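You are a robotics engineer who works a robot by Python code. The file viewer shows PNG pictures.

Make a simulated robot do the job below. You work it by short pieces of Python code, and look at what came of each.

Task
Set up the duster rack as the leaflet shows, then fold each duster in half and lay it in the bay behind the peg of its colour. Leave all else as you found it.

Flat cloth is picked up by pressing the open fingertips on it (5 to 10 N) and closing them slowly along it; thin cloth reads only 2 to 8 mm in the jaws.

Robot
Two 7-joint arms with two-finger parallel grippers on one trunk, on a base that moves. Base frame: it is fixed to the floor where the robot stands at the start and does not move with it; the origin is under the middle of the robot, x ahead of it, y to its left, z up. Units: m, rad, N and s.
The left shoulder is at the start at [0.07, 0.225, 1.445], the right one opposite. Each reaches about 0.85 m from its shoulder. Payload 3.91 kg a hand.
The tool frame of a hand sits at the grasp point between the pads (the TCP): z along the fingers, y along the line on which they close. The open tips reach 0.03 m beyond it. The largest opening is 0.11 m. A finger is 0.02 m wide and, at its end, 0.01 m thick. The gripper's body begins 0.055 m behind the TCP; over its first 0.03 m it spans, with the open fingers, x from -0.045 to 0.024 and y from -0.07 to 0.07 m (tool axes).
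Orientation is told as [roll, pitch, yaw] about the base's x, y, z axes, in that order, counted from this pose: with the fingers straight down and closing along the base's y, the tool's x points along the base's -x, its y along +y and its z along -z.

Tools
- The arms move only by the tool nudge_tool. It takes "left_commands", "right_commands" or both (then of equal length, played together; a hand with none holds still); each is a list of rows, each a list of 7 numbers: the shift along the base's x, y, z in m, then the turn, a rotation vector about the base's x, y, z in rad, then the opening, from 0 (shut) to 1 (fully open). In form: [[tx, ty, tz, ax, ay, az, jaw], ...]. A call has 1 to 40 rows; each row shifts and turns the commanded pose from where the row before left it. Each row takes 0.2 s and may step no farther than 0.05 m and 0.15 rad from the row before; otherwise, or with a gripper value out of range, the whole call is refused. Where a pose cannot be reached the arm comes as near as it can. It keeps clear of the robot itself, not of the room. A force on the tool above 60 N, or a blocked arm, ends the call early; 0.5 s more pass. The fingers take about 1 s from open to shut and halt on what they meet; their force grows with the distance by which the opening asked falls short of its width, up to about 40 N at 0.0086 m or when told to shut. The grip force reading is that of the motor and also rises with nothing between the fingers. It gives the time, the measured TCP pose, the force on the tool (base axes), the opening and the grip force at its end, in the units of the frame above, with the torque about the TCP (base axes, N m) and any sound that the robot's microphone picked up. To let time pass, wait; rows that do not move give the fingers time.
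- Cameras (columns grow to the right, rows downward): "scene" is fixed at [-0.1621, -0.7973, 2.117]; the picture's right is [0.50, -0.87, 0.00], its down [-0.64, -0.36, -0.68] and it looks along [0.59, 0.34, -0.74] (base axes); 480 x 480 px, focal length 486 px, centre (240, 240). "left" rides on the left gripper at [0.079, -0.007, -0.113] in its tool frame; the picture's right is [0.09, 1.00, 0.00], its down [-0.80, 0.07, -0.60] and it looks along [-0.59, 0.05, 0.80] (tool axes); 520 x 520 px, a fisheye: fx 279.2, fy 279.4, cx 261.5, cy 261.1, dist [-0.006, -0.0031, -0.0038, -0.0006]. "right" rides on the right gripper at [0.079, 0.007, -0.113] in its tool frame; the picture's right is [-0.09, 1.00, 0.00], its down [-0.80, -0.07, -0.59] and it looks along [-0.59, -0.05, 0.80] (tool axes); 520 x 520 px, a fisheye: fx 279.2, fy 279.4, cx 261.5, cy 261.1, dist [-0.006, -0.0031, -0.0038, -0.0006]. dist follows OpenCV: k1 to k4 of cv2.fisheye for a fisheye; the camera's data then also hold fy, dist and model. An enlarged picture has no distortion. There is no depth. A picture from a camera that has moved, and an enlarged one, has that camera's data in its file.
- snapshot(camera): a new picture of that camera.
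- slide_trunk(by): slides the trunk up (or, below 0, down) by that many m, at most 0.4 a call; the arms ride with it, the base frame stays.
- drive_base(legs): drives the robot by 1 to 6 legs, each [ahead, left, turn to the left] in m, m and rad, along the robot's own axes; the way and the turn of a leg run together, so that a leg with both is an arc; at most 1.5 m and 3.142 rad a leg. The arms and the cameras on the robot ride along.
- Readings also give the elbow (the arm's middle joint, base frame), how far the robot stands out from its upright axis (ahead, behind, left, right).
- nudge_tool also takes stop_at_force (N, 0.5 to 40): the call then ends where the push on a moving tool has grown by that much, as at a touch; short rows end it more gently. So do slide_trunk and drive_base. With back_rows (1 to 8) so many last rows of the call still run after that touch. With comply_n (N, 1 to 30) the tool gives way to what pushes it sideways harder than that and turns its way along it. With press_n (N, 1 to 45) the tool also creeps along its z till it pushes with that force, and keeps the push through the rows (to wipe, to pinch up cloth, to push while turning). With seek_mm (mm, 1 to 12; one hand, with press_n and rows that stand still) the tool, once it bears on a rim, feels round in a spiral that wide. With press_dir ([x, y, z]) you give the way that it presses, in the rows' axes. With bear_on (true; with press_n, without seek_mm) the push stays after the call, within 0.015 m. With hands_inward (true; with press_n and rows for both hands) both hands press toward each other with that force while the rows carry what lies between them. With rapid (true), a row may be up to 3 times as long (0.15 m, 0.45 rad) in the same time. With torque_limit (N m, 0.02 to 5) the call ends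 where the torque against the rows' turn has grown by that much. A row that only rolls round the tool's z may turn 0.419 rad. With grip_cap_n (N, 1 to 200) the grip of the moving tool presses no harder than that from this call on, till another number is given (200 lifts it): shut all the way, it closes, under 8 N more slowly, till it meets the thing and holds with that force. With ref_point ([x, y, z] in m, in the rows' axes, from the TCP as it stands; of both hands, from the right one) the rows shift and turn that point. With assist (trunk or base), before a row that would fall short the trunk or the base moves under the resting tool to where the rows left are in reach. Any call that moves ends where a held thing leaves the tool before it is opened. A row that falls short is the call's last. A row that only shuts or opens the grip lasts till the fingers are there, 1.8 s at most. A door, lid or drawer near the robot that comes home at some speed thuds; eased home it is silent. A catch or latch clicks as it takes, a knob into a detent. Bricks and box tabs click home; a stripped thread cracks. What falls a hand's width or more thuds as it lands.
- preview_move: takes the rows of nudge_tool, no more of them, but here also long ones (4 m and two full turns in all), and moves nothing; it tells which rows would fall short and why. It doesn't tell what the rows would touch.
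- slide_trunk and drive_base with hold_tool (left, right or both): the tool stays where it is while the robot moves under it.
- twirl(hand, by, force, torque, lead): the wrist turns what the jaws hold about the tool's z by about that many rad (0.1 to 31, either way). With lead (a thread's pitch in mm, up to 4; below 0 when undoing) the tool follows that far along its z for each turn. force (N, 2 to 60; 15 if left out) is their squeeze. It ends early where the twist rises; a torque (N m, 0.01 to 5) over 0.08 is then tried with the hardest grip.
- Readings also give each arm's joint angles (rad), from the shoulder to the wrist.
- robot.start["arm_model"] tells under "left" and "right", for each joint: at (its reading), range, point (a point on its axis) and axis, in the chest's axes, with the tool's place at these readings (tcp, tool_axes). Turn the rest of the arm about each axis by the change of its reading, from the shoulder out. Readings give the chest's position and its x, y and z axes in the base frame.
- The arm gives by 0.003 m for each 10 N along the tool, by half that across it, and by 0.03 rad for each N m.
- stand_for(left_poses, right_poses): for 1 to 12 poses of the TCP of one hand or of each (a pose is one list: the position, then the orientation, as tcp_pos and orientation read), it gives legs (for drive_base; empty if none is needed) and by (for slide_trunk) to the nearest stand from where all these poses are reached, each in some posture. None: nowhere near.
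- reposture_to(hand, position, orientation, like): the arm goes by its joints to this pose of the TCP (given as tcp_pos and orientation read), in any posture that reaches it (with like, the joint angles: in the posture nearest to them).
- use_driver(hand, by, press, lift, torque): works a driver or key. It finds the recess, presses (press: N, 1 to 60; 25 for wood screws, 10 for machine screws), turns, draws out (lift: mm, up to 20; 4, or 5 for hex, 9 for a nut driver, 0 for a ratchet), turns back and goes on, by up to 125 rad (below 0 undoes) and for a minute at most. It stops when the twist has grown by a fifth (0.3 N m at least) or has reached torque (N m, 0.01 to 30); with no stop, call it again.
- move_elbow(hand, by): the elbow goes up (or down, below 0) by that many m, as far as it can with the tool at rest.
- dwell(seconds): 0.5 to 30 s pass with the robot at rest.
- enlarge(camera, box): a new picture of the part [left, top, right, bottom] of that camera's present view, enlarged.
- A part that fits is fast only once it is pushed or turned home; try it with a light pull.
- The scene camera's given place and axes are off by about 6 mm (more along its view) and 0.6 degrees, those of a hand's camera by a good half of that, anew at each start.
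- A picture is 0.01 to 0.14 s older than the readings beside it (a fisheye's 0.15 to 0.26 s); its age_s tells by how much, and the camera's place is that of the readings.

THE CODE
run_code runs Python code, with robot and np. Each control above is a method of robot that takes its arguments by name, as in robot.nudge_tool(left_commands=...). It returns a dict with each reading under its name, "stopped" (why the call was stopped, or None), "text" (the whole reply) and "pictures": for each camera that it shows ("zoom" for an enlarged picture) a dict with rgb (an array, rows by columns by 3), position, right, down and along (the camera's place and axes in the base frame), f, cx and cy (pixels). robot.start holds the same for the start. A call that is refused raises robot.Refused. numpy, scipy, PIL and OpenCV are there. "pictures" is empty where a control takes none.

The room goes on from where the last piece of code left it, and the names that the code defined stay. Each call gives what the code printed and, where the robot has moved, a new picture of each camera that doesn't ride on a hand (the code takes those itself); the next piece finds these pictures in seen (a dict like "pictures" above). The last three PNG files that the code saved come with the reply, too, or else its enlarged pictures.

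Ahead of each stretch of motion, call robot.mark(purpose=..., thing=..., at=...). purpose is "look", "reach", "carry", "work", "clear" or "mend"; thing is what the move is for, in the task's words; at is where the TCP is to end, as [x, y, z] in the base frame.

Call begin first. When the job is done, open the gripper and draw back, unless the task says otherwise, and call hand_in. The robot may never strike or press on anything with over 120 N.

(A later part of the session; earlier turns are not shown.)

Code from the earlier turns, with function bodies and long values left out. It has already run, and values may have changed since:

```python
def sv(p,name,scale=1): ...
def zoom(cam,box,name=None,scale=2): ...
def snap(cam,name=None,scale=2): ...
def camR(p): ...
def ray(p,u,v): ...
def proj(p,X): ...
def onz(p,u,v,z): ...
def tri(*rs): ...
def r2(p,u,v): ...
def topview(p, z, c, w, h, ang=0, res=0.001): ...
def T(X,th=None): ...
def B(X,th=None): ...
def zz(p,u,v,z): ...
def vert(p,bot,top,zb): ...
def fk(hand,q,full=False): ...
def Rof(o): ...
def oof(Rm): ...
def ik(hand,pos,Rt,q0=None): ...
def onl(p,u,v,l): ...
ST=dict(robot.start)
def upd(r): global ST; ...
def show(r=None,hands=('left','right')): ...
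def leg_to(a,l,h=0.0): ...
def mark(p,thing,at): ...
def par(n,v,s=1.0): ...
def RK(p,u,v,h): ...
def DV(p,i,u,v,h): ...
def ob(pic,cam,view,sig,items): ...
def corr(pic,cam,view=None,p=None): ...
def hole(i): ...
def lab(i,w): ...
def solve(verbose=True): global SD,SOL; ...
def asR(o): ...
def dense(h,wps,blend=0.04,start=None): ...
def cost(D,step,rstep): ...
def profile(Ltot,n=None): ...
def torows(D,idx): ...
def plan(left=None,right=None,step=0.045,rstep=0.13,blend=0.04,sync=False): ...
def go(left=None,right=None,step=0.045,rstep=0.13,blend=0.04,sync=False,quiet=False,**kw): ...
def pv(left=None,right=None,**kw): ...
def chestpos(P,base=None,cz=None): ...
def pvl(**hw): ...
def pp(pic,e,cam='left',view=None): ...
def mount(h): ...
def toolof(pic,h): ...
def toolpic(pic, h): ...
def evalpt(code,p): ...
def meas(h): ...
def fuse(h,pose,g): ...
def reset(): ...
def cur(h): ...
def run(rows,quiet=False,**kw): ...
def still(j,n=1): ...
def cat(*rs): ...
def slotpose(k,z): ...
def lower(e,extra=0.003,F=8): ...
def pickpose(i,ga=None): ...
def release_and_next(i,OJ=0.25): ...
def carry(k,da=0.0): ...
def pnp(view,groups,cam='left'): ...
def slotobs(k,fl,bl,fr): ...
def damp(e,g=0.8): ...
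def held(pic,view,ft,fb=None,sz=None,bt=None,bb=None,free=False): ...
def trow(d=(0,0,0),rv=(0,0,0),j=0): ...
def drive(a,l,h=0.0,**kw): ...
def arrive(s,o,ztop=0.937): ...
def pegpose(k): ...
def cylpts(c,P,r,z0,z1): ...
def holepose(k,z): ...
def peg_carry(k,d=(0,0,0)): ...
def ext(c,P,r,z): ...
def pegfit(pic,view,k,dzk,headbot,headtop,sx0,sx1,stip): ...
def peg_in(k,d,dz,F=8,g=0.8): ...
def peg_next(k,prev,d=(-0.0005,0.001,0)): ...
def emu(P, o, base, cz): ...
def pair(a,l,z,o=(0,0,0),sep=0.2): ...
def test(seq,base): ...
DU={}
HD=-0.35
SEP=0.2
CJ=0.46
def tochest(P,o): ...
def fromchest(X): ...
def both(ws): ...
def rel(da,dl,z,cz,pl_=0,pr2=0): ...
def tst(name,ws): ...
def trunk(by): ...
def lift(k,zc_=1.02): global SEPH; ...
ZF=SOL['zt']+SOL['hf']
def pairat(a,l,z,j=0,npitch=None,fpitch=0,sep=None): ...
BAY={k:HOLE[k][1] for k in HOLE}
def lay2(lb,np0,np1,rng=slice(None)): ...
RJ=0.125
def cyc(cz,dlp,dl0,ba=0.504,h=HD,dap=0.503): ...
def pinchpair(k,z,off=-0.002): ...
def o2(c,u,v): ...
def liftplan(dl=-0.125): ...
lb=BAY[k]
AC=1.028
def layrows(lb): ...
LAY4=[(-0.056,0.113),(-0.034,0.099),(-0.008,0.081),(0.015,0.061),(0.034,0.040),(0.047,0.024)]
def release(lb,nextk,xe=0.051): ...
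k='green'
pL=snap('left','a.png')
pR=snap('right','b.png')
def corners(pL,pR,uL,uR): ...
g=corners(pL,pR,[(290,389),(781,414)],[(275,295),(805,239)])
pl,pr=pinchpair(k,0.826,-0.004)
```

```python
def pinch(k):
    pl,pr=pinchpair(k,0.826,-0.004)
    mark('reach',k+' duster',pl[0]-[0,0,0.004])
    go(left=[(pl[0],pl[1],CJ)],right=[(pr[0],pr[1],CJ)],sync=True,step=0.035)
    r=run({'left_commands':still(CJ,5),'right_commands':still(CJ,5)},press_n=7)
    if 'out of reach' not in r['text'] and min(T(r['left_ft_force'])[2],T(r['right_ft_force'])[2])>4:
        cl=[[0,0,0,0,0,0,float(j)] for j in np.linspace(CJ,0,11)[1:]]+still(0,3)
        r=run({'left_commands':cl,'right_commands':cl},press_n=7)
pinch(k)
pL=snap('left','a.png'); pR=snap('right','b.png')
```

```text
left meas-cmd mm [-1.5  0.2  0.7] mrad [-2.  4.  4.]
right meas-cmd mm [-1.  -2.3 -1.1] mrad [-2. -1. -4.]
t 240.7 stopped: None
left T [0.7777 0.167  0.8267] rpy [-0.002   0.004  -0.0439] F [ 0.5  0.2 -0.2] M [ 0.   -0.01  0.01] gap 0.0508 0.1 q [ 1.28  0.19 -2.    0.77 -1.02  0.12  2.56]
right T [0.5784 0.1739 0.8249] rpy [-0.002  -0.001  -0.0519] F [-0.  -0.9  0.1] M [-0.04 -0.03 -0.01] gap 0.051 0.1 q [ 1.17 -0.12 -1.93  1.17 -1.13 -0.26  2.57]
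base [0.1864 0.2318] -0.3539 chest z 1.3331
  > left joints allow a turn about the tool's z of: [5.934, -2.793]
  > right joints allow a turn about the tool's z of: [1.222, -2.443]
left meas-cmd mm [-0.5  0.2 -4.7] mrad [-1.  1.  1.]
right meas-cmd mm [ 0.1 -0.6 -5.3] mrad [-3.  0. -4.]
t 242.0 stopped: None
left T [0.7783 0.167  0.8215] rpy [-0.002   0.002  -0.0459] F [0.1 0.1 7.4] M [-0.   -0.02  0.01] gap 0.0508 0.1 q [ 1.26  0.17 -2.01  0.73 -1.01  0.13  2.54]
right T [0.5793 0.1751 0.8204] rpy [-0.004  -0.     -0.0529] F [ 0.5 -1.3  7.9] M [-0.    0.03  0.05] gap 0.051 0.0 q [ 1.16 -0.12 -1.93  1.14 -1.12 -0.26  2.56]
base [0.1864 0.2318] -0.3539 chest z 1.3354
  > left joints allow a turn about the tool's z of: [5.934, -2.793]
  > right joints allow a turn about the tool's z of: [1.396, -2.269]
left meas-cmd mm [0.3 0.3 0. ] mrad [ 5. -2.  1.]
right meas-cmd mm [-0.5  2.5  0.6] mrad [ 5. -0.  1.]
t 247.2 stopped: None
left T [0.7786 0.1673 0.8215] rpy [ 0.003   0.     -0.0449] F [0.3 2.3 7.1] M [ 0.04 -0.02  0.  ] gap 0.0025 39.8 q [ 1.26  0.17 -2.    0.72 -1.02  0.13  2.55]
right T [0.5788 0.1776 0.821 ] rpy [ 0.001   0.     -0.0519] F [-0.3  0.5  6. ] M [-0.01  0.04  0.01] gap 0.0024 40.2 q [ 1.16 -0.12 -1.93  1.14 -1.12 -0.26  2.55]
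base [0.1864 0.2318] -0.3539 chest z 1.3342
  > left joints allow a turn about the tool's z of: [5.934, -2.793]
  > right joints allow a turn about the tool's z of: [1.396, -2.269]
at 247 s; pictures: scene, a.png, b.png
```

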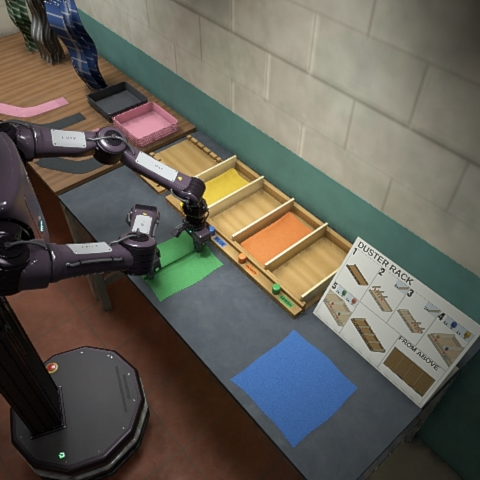

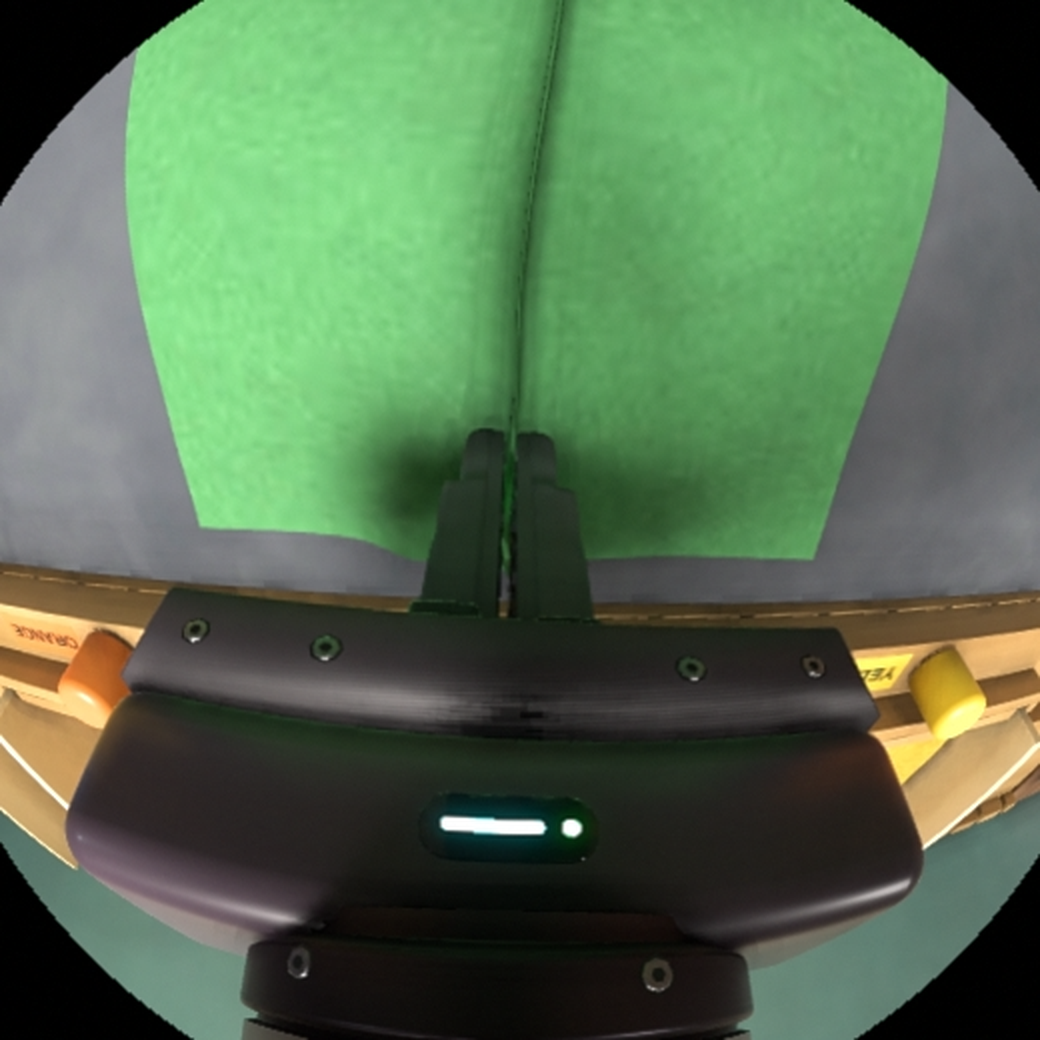

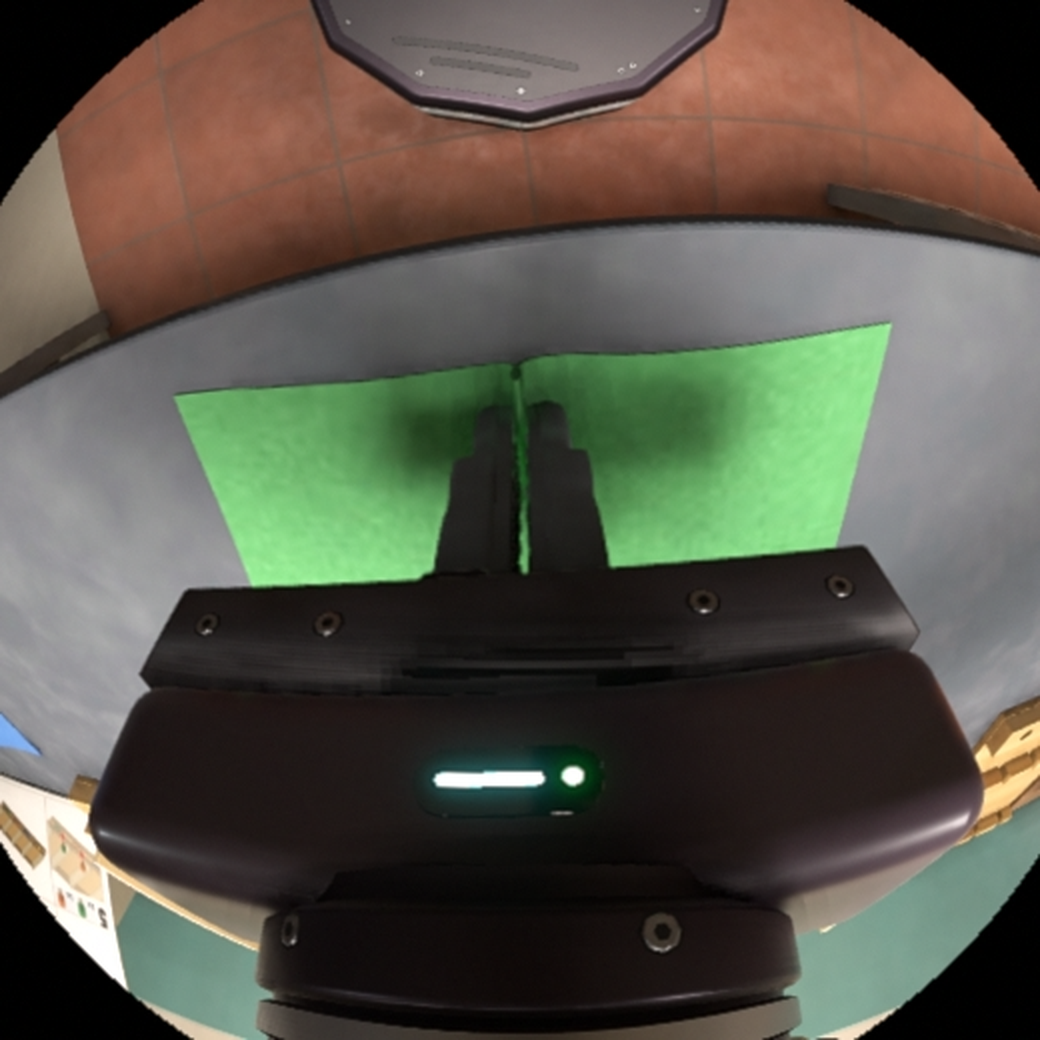

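```python
def liftplan(dl=-0.13,up=0.125):
    b=T([*ST['robot x, y, heading'][:2],0])
    L,Rr=cur('left'),cur('right')
    u=((L[0]+[0,0,up],L[1],0),(Rr[0]+[0,0,up],Rr[1],0))
    e=pairat(b[0]+0.523,b[1]+dl,1.024)
    return plan(**both([u,e]),step=0.022,sync=True,blend=0.05),e
SEPH=float(np.linalg.norm(meas('left')[0]-meas('right')[0]))-0.002; print(SEPH)
rows,e=liftplan(); t=robot.preview_move(**rows)['text']; assert 'every row' in t,t
mark('work','green duster',e[0][0])
r=run(rows)
pL=snap('left','a.png'); pR=snap('right','b.png')
z=zoom('scene',[110,170,270,330],'c.png',2)
lb=BAY[k]
base=(0.500,lb+0.078,HD); cz=ST['chest position'][2]
ws=[pairat(AC,lb-0.055,1.024),pairat(AC,lb-0.06,0.985),pairat(AC,lb-0.071,ZF+0.03+0.128)]+[pairat(AC,lb+x,ZF+0.03+hh) for x,hh in LAY4]+[pairat(AC,lb+0.051,0.90)]
print(pvl(left=[emu(w[0][0],w[0][1],base,cz) for w in ws],right=[emu(w[1][0],w[1][1],base,cz) for w in ws]))
```

```text
0.1981268097981878
left meas-cmd mm [-1.1  0.1 -4.2] mrad [-4. -3. -3.]
right meas-cmd mm [ 0.7 -3.1 -3. ] mrad [1. 0. 2.]
t 251.0 stopped: None
left T [0.8073 0.1019 1.0198] rpy [-0.004  -0.003  -0.0029] F [-0.9 -0.  -0.4] M [-0.01 -0.    0.01] gap 0.0025 40.3 q [ 1.61  0.1  -1.89  0.77 -1.36  0.25  2.62]
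right T [0.611  0.0987 1.021 ] rpy [0.001  0.     0.0021] F [ 1.4 -0.  -1.2] M [-0.01 -0.01 -0.04] gap 0.0024 39.6 q [ 1.71  0.12 -1.89  1.59 -1.27  0.13  2.68]
base [0.1864 0.2318] -0.3539 chest z 1.3331
  > left joints allow a turn about the tool's z of: [6.109, -0.524]
  > right joints allow a turn about the tool's z of: [0.349, -6.109]
every row is in reach
at 252 s; pictures: scene, a.png, b.png, c.png
```

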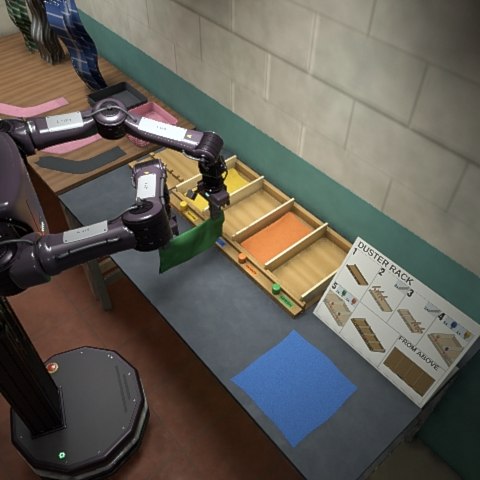

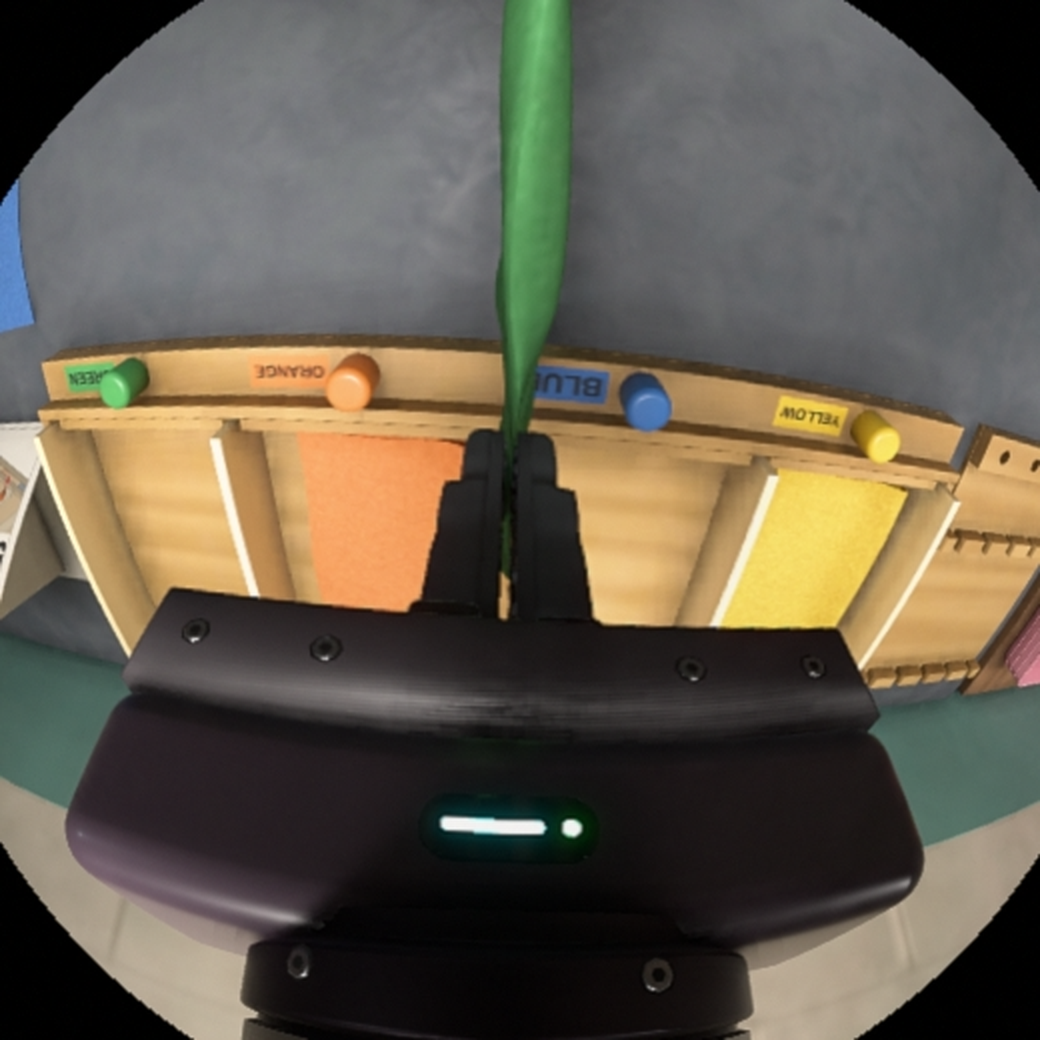

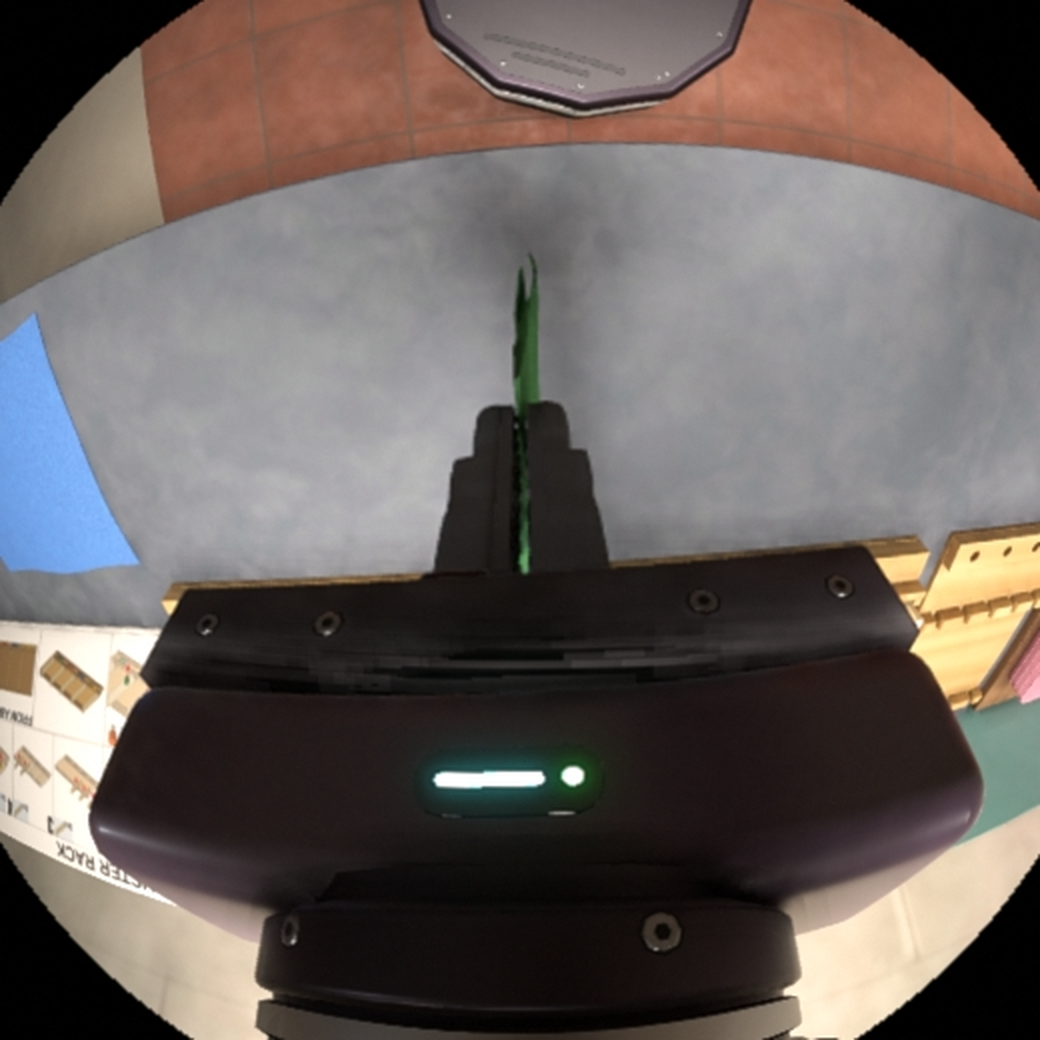

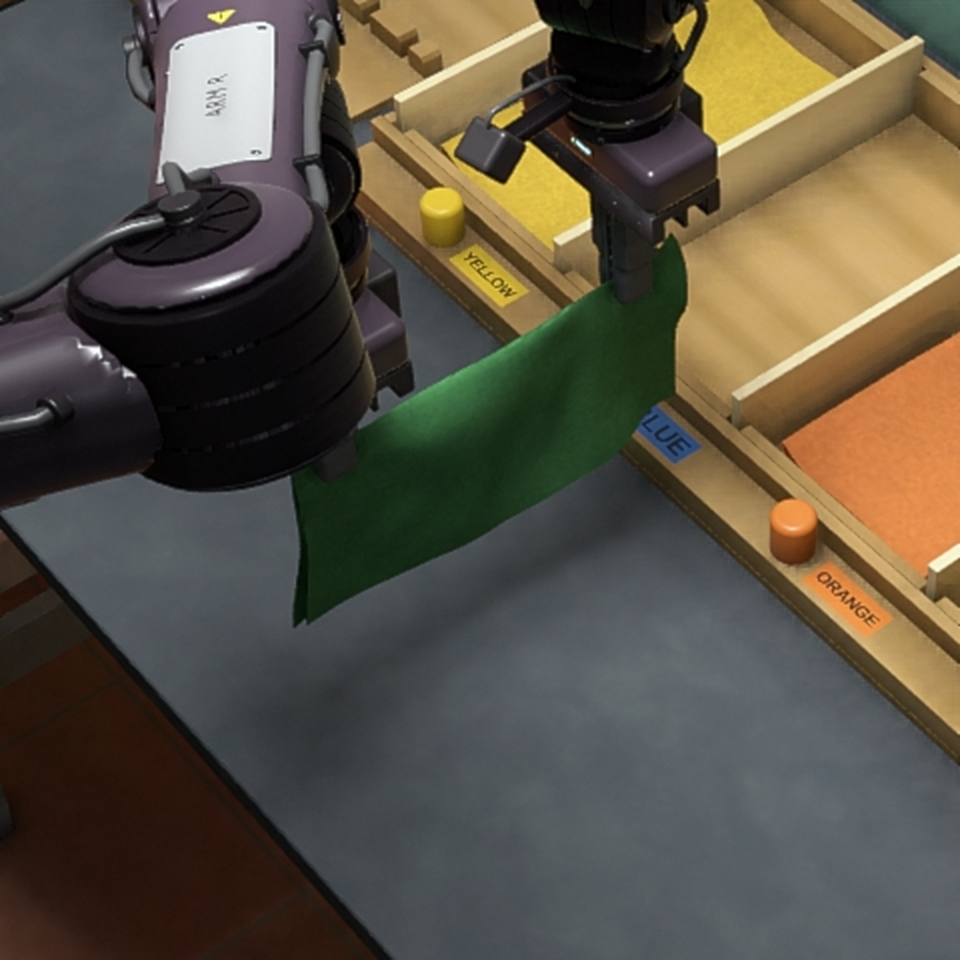

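```python
mark('carry','green duster',pairat(AC,lb-0.05,1.021)[0][0])
r=drive(0.503,lb+0.080,HD)
pL=snap('left','a.png'); pR=snap('right','b.png')
z=zoom('scene',[220,160,400,340],'c.png',2)
print(T(ST['left_elbow']),T(ST['right_elbow']))
```

```text
t 255.1 stopped: None
left T [ 1.118  -0.2172  1.0197] rpy [-0.005  -0.003  -0.0109] F [-0.1 -0.9  0.5] M [0.01 0.03 0.  ] gap 0.0025 40.2 q [ 1.61  0.1  -1.89  0.78 -1.36  0.24  2.62]
right T [ 0.9192 -0.2191  1.0202] rpy [ 0.002  -0.002  -0.0029] F [ 0.8  0.5 -0.8] M [-0.03  0.02 -0.04] gap 0.0024 39.8 q [ 1.71  0.12 -1.88  1.6  -1.27  0.12  2.69]
base [ 0.4981 -0.0836] -0.3619 chest z 1.3331
[0.926  0.0036 1.3386] [ 0.7578 -0.4419  1.3699]
at 257 s; pictures: scene, a.png, b.png, c.png
```

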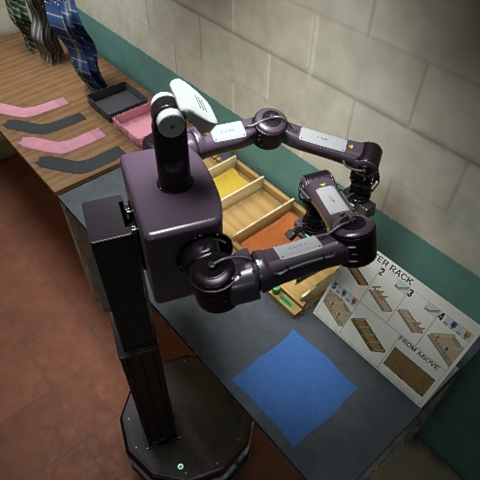

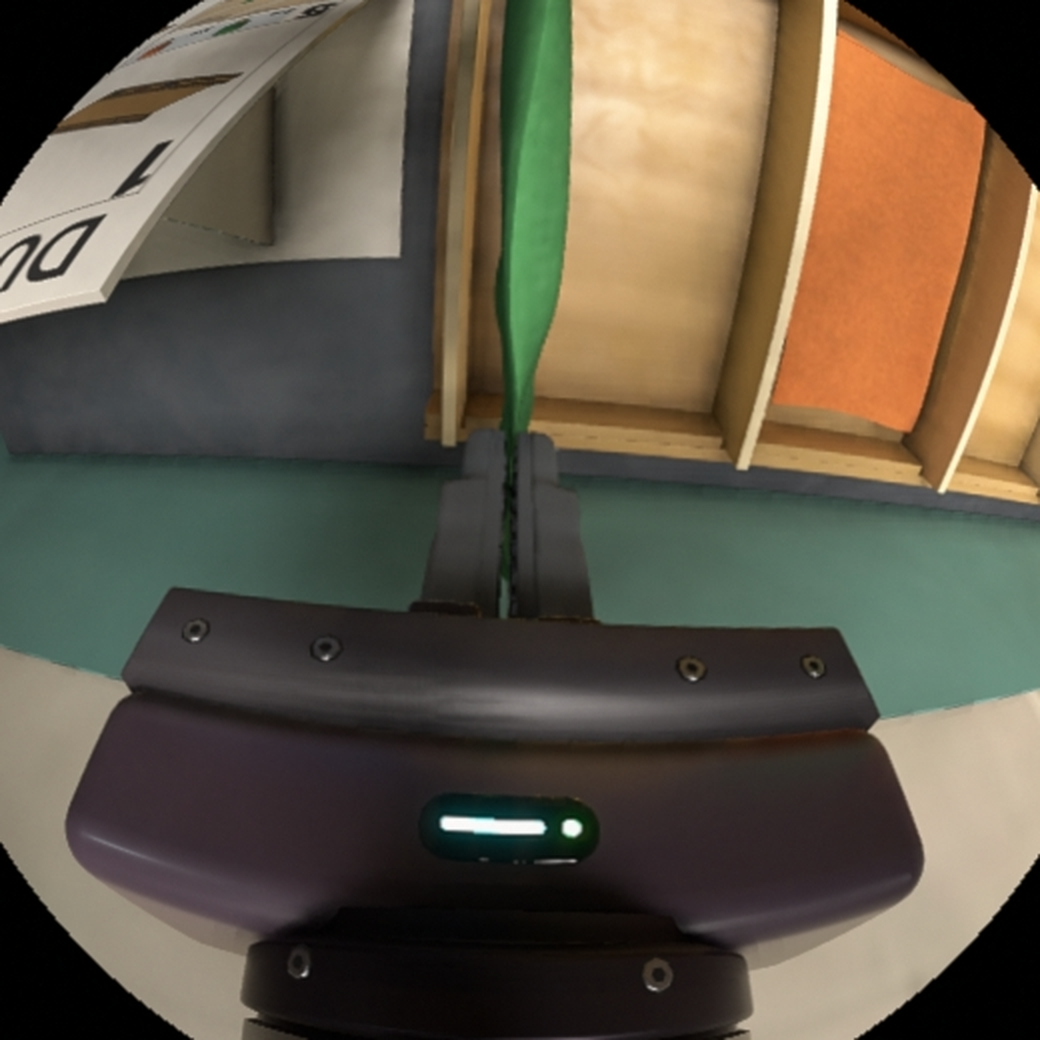

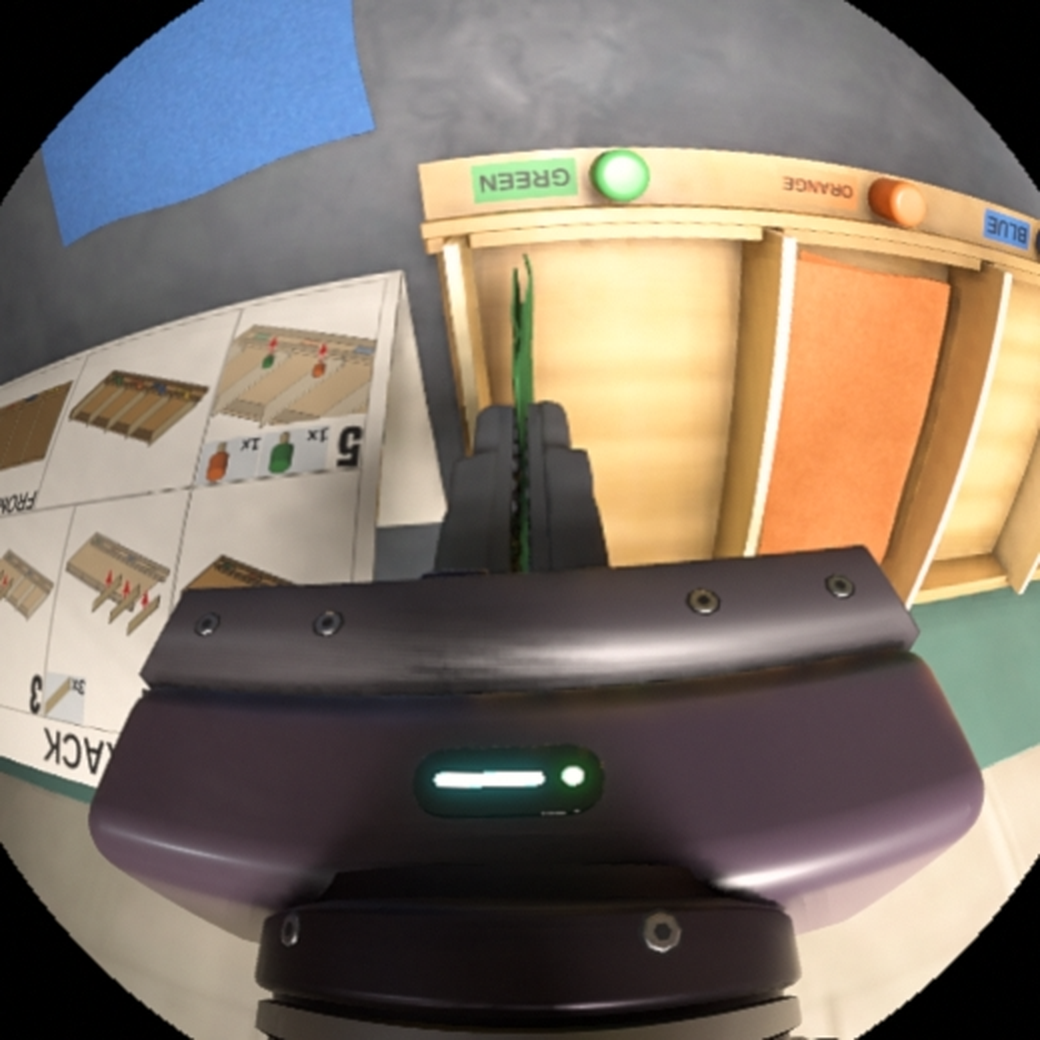

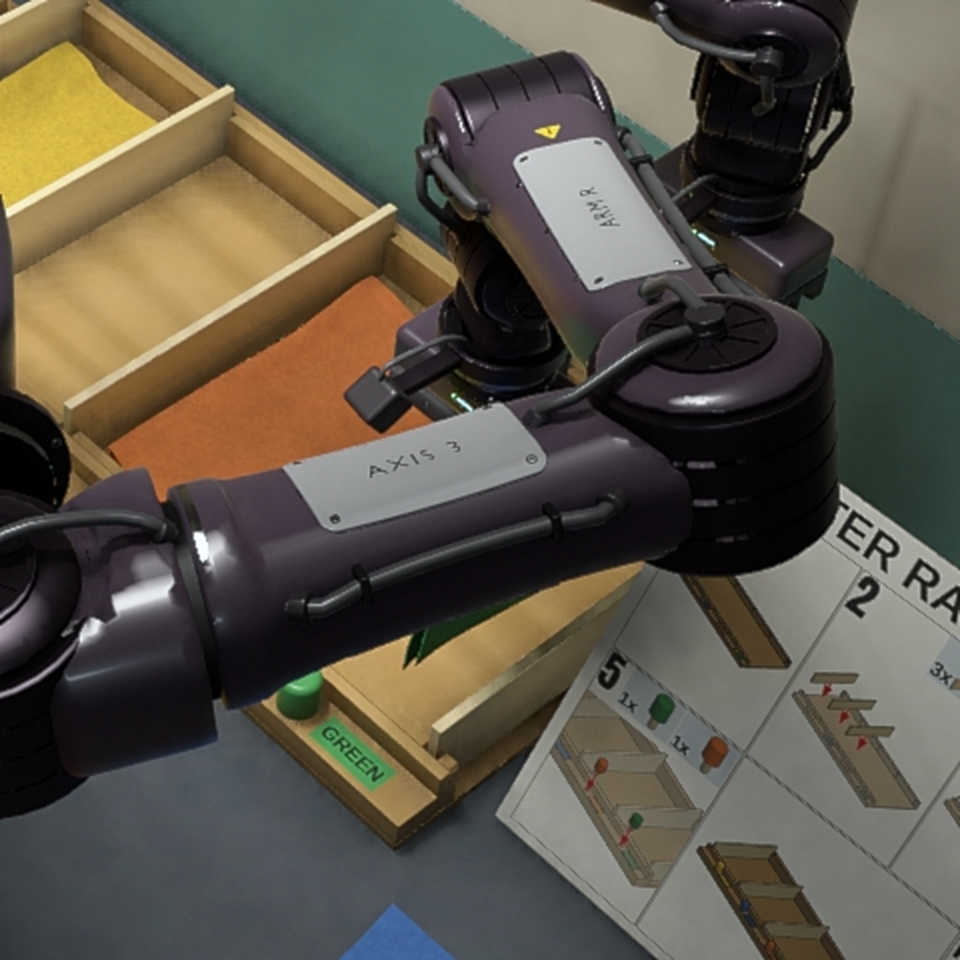

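```python
cL=corr(pL,'left')
print('leaflet top corner',onl(cL,105/2,300/2,-0.288), T(onz(cL,105/2,300/2,1.055)))
def lay(lb):
    r1=layrows(lb); t=robot.preview_move(**r1)['text']; assert 'every row' in t,t
    mark('carry',k+' duster',pairat(AC,lb+0.049,ZF+0.03+0.024)[0][0])
    r=run(r1); assert not r['stopped']
    r2_=plan(**both([pairat(AC,lb+x,ZF+0.03+hh) for x,hh in LAY4[:-1]+[(0.049,0.024)]]),step=0.012,sync=True,blend=0.01)
    t=robot.preview_move(**r2_)['text']; assert 'every row' in t,t
    run(r2_)
q=T(onz(cL,105/2,300/2,1.055))
if q[1]<-0.278 and q[0]<1.07:
    lay(lb)
    pL=snap('left','a.png'); pR=snap('right','b.png')
    z=zoom('scene',[220,160,400,340],'c.png',2)
```

```text
leaflet top corner [ 1.051  -0.288   1.0595] [ 1.0519 -0.292   1.055 ]
left meas-cmd mm [ 0.2 -1.   0.1] mrad [ 3. -1.  0.]
right meas-cmd mm [ 0.4 -0.2  0.5] mrad [-0. -2. -3.]
t 258.6 stopped: None
left T [ 1.1272 -0.2352  0.959 ] rpy [ 0.003  -0.001   0.0001] F [-0.1  0.1 -0.1] M [ 0.01 -0.02 -0.04] gap 0.0021 40.1 q [ 1.45 -0.19 -2.21  0.29 -1.24  0.54  2.54]
right T [ 0.9293 -0.2344  0.9594] rpy [-0.     -0.002  -0.0029] F [-0.2  0.5 -0.2] M [-0.01  0.01 -0.04] gap 0.0024 39.8 q [ 1.6   0.11 -1.97  1.48 -1.18  0.05  2.59]
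base [ 0.4978 -0.0832] -0.3619 chest z 1.3337
  > left joints allow a turn about the tool's z of: [5.934, -0.524]
  > right joints allow a turn about the tool's z of: [0.524, -5.934]
left meas-cmd mm [0.1 0.5 0.8] mrad [ 3. -1.  0.]
right meas-cmd mm [-0.2  1.8  2.3] mrad [-0. -2. -3.]
t 263.1 stopped: None
left T [ 1.1272 -0.1137  0.8557] rpy [ 0.003  -0.001   0.0001] F [-0.4  0.1  0.4] M [-0.04 -0.   -0.01] gap 0.0021 39.9 q [ 1.32  0.26 -1.96  0.74 -1.08  0.15  2.49]
right T [ 0.9288 -0.1124  0.8572] rpy [-0.     -0.002  -0.0029] F [-0.7 -0.4 -0.3] M [-0.02  0.02 -0.02] gap 0.0024 40.1 q [ 1.26 -0.28 -1.96  0.99 -1.16 -0.1   2.52]
base [ 0.4978 -0.0832] -0.3619 chest z 1.3341
  > left joints allow a turn about the tool's z of: [5.934, -2.618]
  > right joints allow a turn about the tool's z of: [1.047, -1.222]
at 263 s; pictures: scene, a.png, b.png, c.png
```

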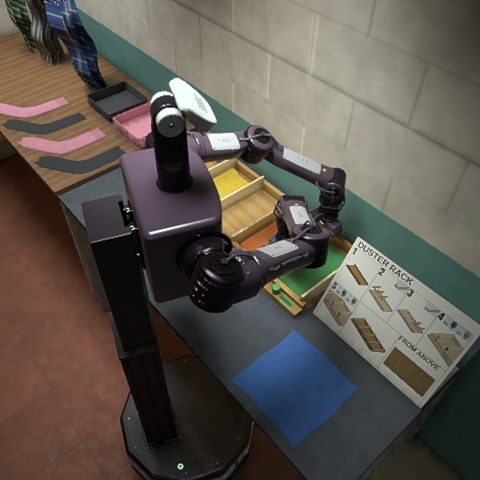

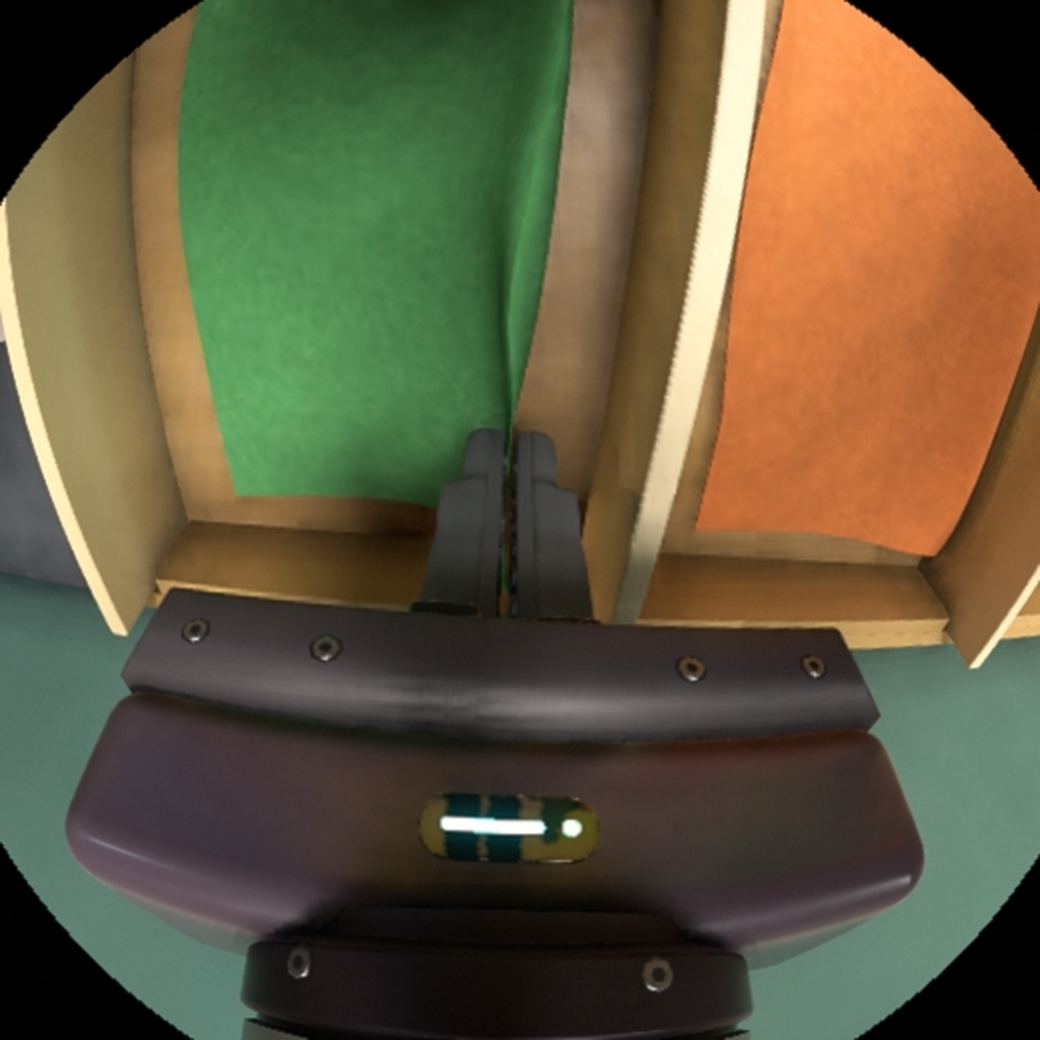

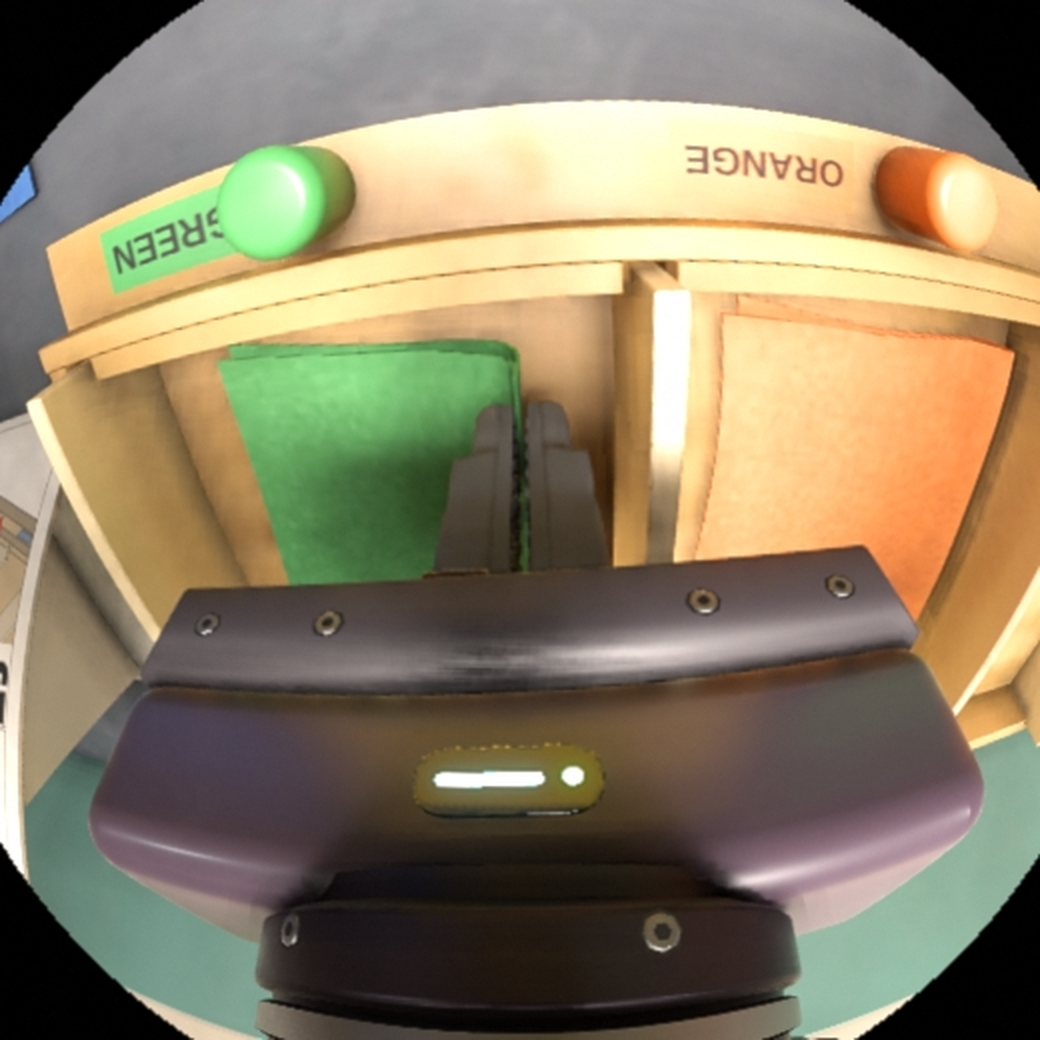

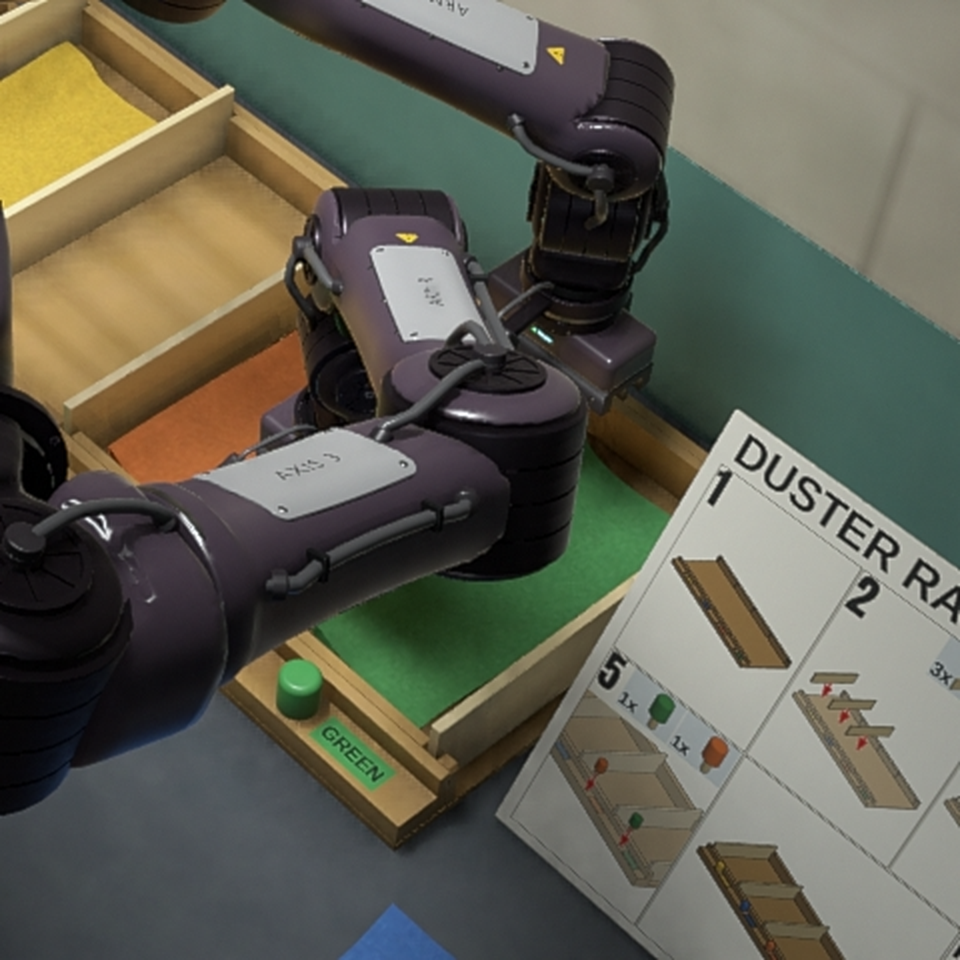

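```python
mark('clear','green duster',pairat(AC,lb+0.05,ZF+0.03+0.024)[0][0])
release(lb,'blue',xe=0.0505)
pL=snap('left','a.png'); pR=snap('right','b.png')
ps=snap('scene','c.png'); cs=corr(ps,'scene')
print('scene cam',T(cs['position']))
for uv in [(400,470),(440,470),(420,420),(300,478),(200,478)]:
    print(uv,T(onz(cs,uv[0],uv[1],0.0)))
```

```text
left meas-cmd mm [0.6 1.5 1. ] mrad [1. 1. 0.]
right meas-cmd mm [-0.2  1.   1.7] mrad [-0.  2.  3.]
t 264.4 stopped: None
left T [ 1.1276 -0.1112  0.8559] rpy [0.001  0.001  0.0001] F [-0.1  0.4  0.6] M [ 0.01 -0.01 -0.01] gap 0.0141 0.1 q [ 1.32  0.27 -1.96  0.74 -1.08  0.15  2.49]
right T [ 0.9287 -0.1117  0.8566] rpy [0.     0.002  0.0031] F [0.3 0.4 0.6] M [0.01 0.01 0.  ] gap 0.0134 0.2 q [ 1.26 -0.28 -1.96  0.99 -1.16 -0.1   2.51]
base [ 0.4978 -0.0832] -0.3619 chest z 1.3341
  > left joints allow a turn about the tool's z of: [5.934, -2.618]
  > right joints allow a turn about the tool's z of: [1.047, -1.047]
left meas-cmd mm [ 0.2 -0.3  1.4] mrad [-5. -3.  1.]
right meas-cmd mm [ 0.6 -0.4  0. ] mrad [0. 1. 0.]
t 266.3 stopped: None
left T [ 1.101  -0.1418  0.9364] rpy [-0.005  -0.003  -0.0019] F [ 0.3 -0.6  1. ] M [0.03 0.04 0.01] gap 0.05 0.1 q [ 1.45  0.36 -1.84  1.05 -1.24  0.05  2.64]
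right T [ 0.9014 -0.1412  0.935 ] rpy [ 0.      0.001  -0.0029] F [-0.5  0.5 -0.2] M [ 0.01 -0.03  0.03] gap 0.0506 0.1 q [ 1.4  -0.07 -1.82  1.39 -1.3  -0.13  2.68]
base [ 0.4978 -0.0832] -0.3619 chest z 1.3344
  > left joints allow a turn about the tool's z of: [5.934, -0.524]
  > right joints allow a turn about the tool's z of: [0.349, -3.491]
scene cam [ 0.1252 -0.8111  2.119 ]
(400, 470) [ 1.075  -0.7491  0.    ]
(440, 470) [ 1.2019 -0.8565  0.    ]
(420, 420) [ 1.315  -0.6771  0.    ]
(300, 478) [ 0.7366 -0.5031  0.    ]
(200, 478) [ 0.4248 -0.2389  0.    ]
at 266 s; pictures: scene, a.png, b.png, c.png
```

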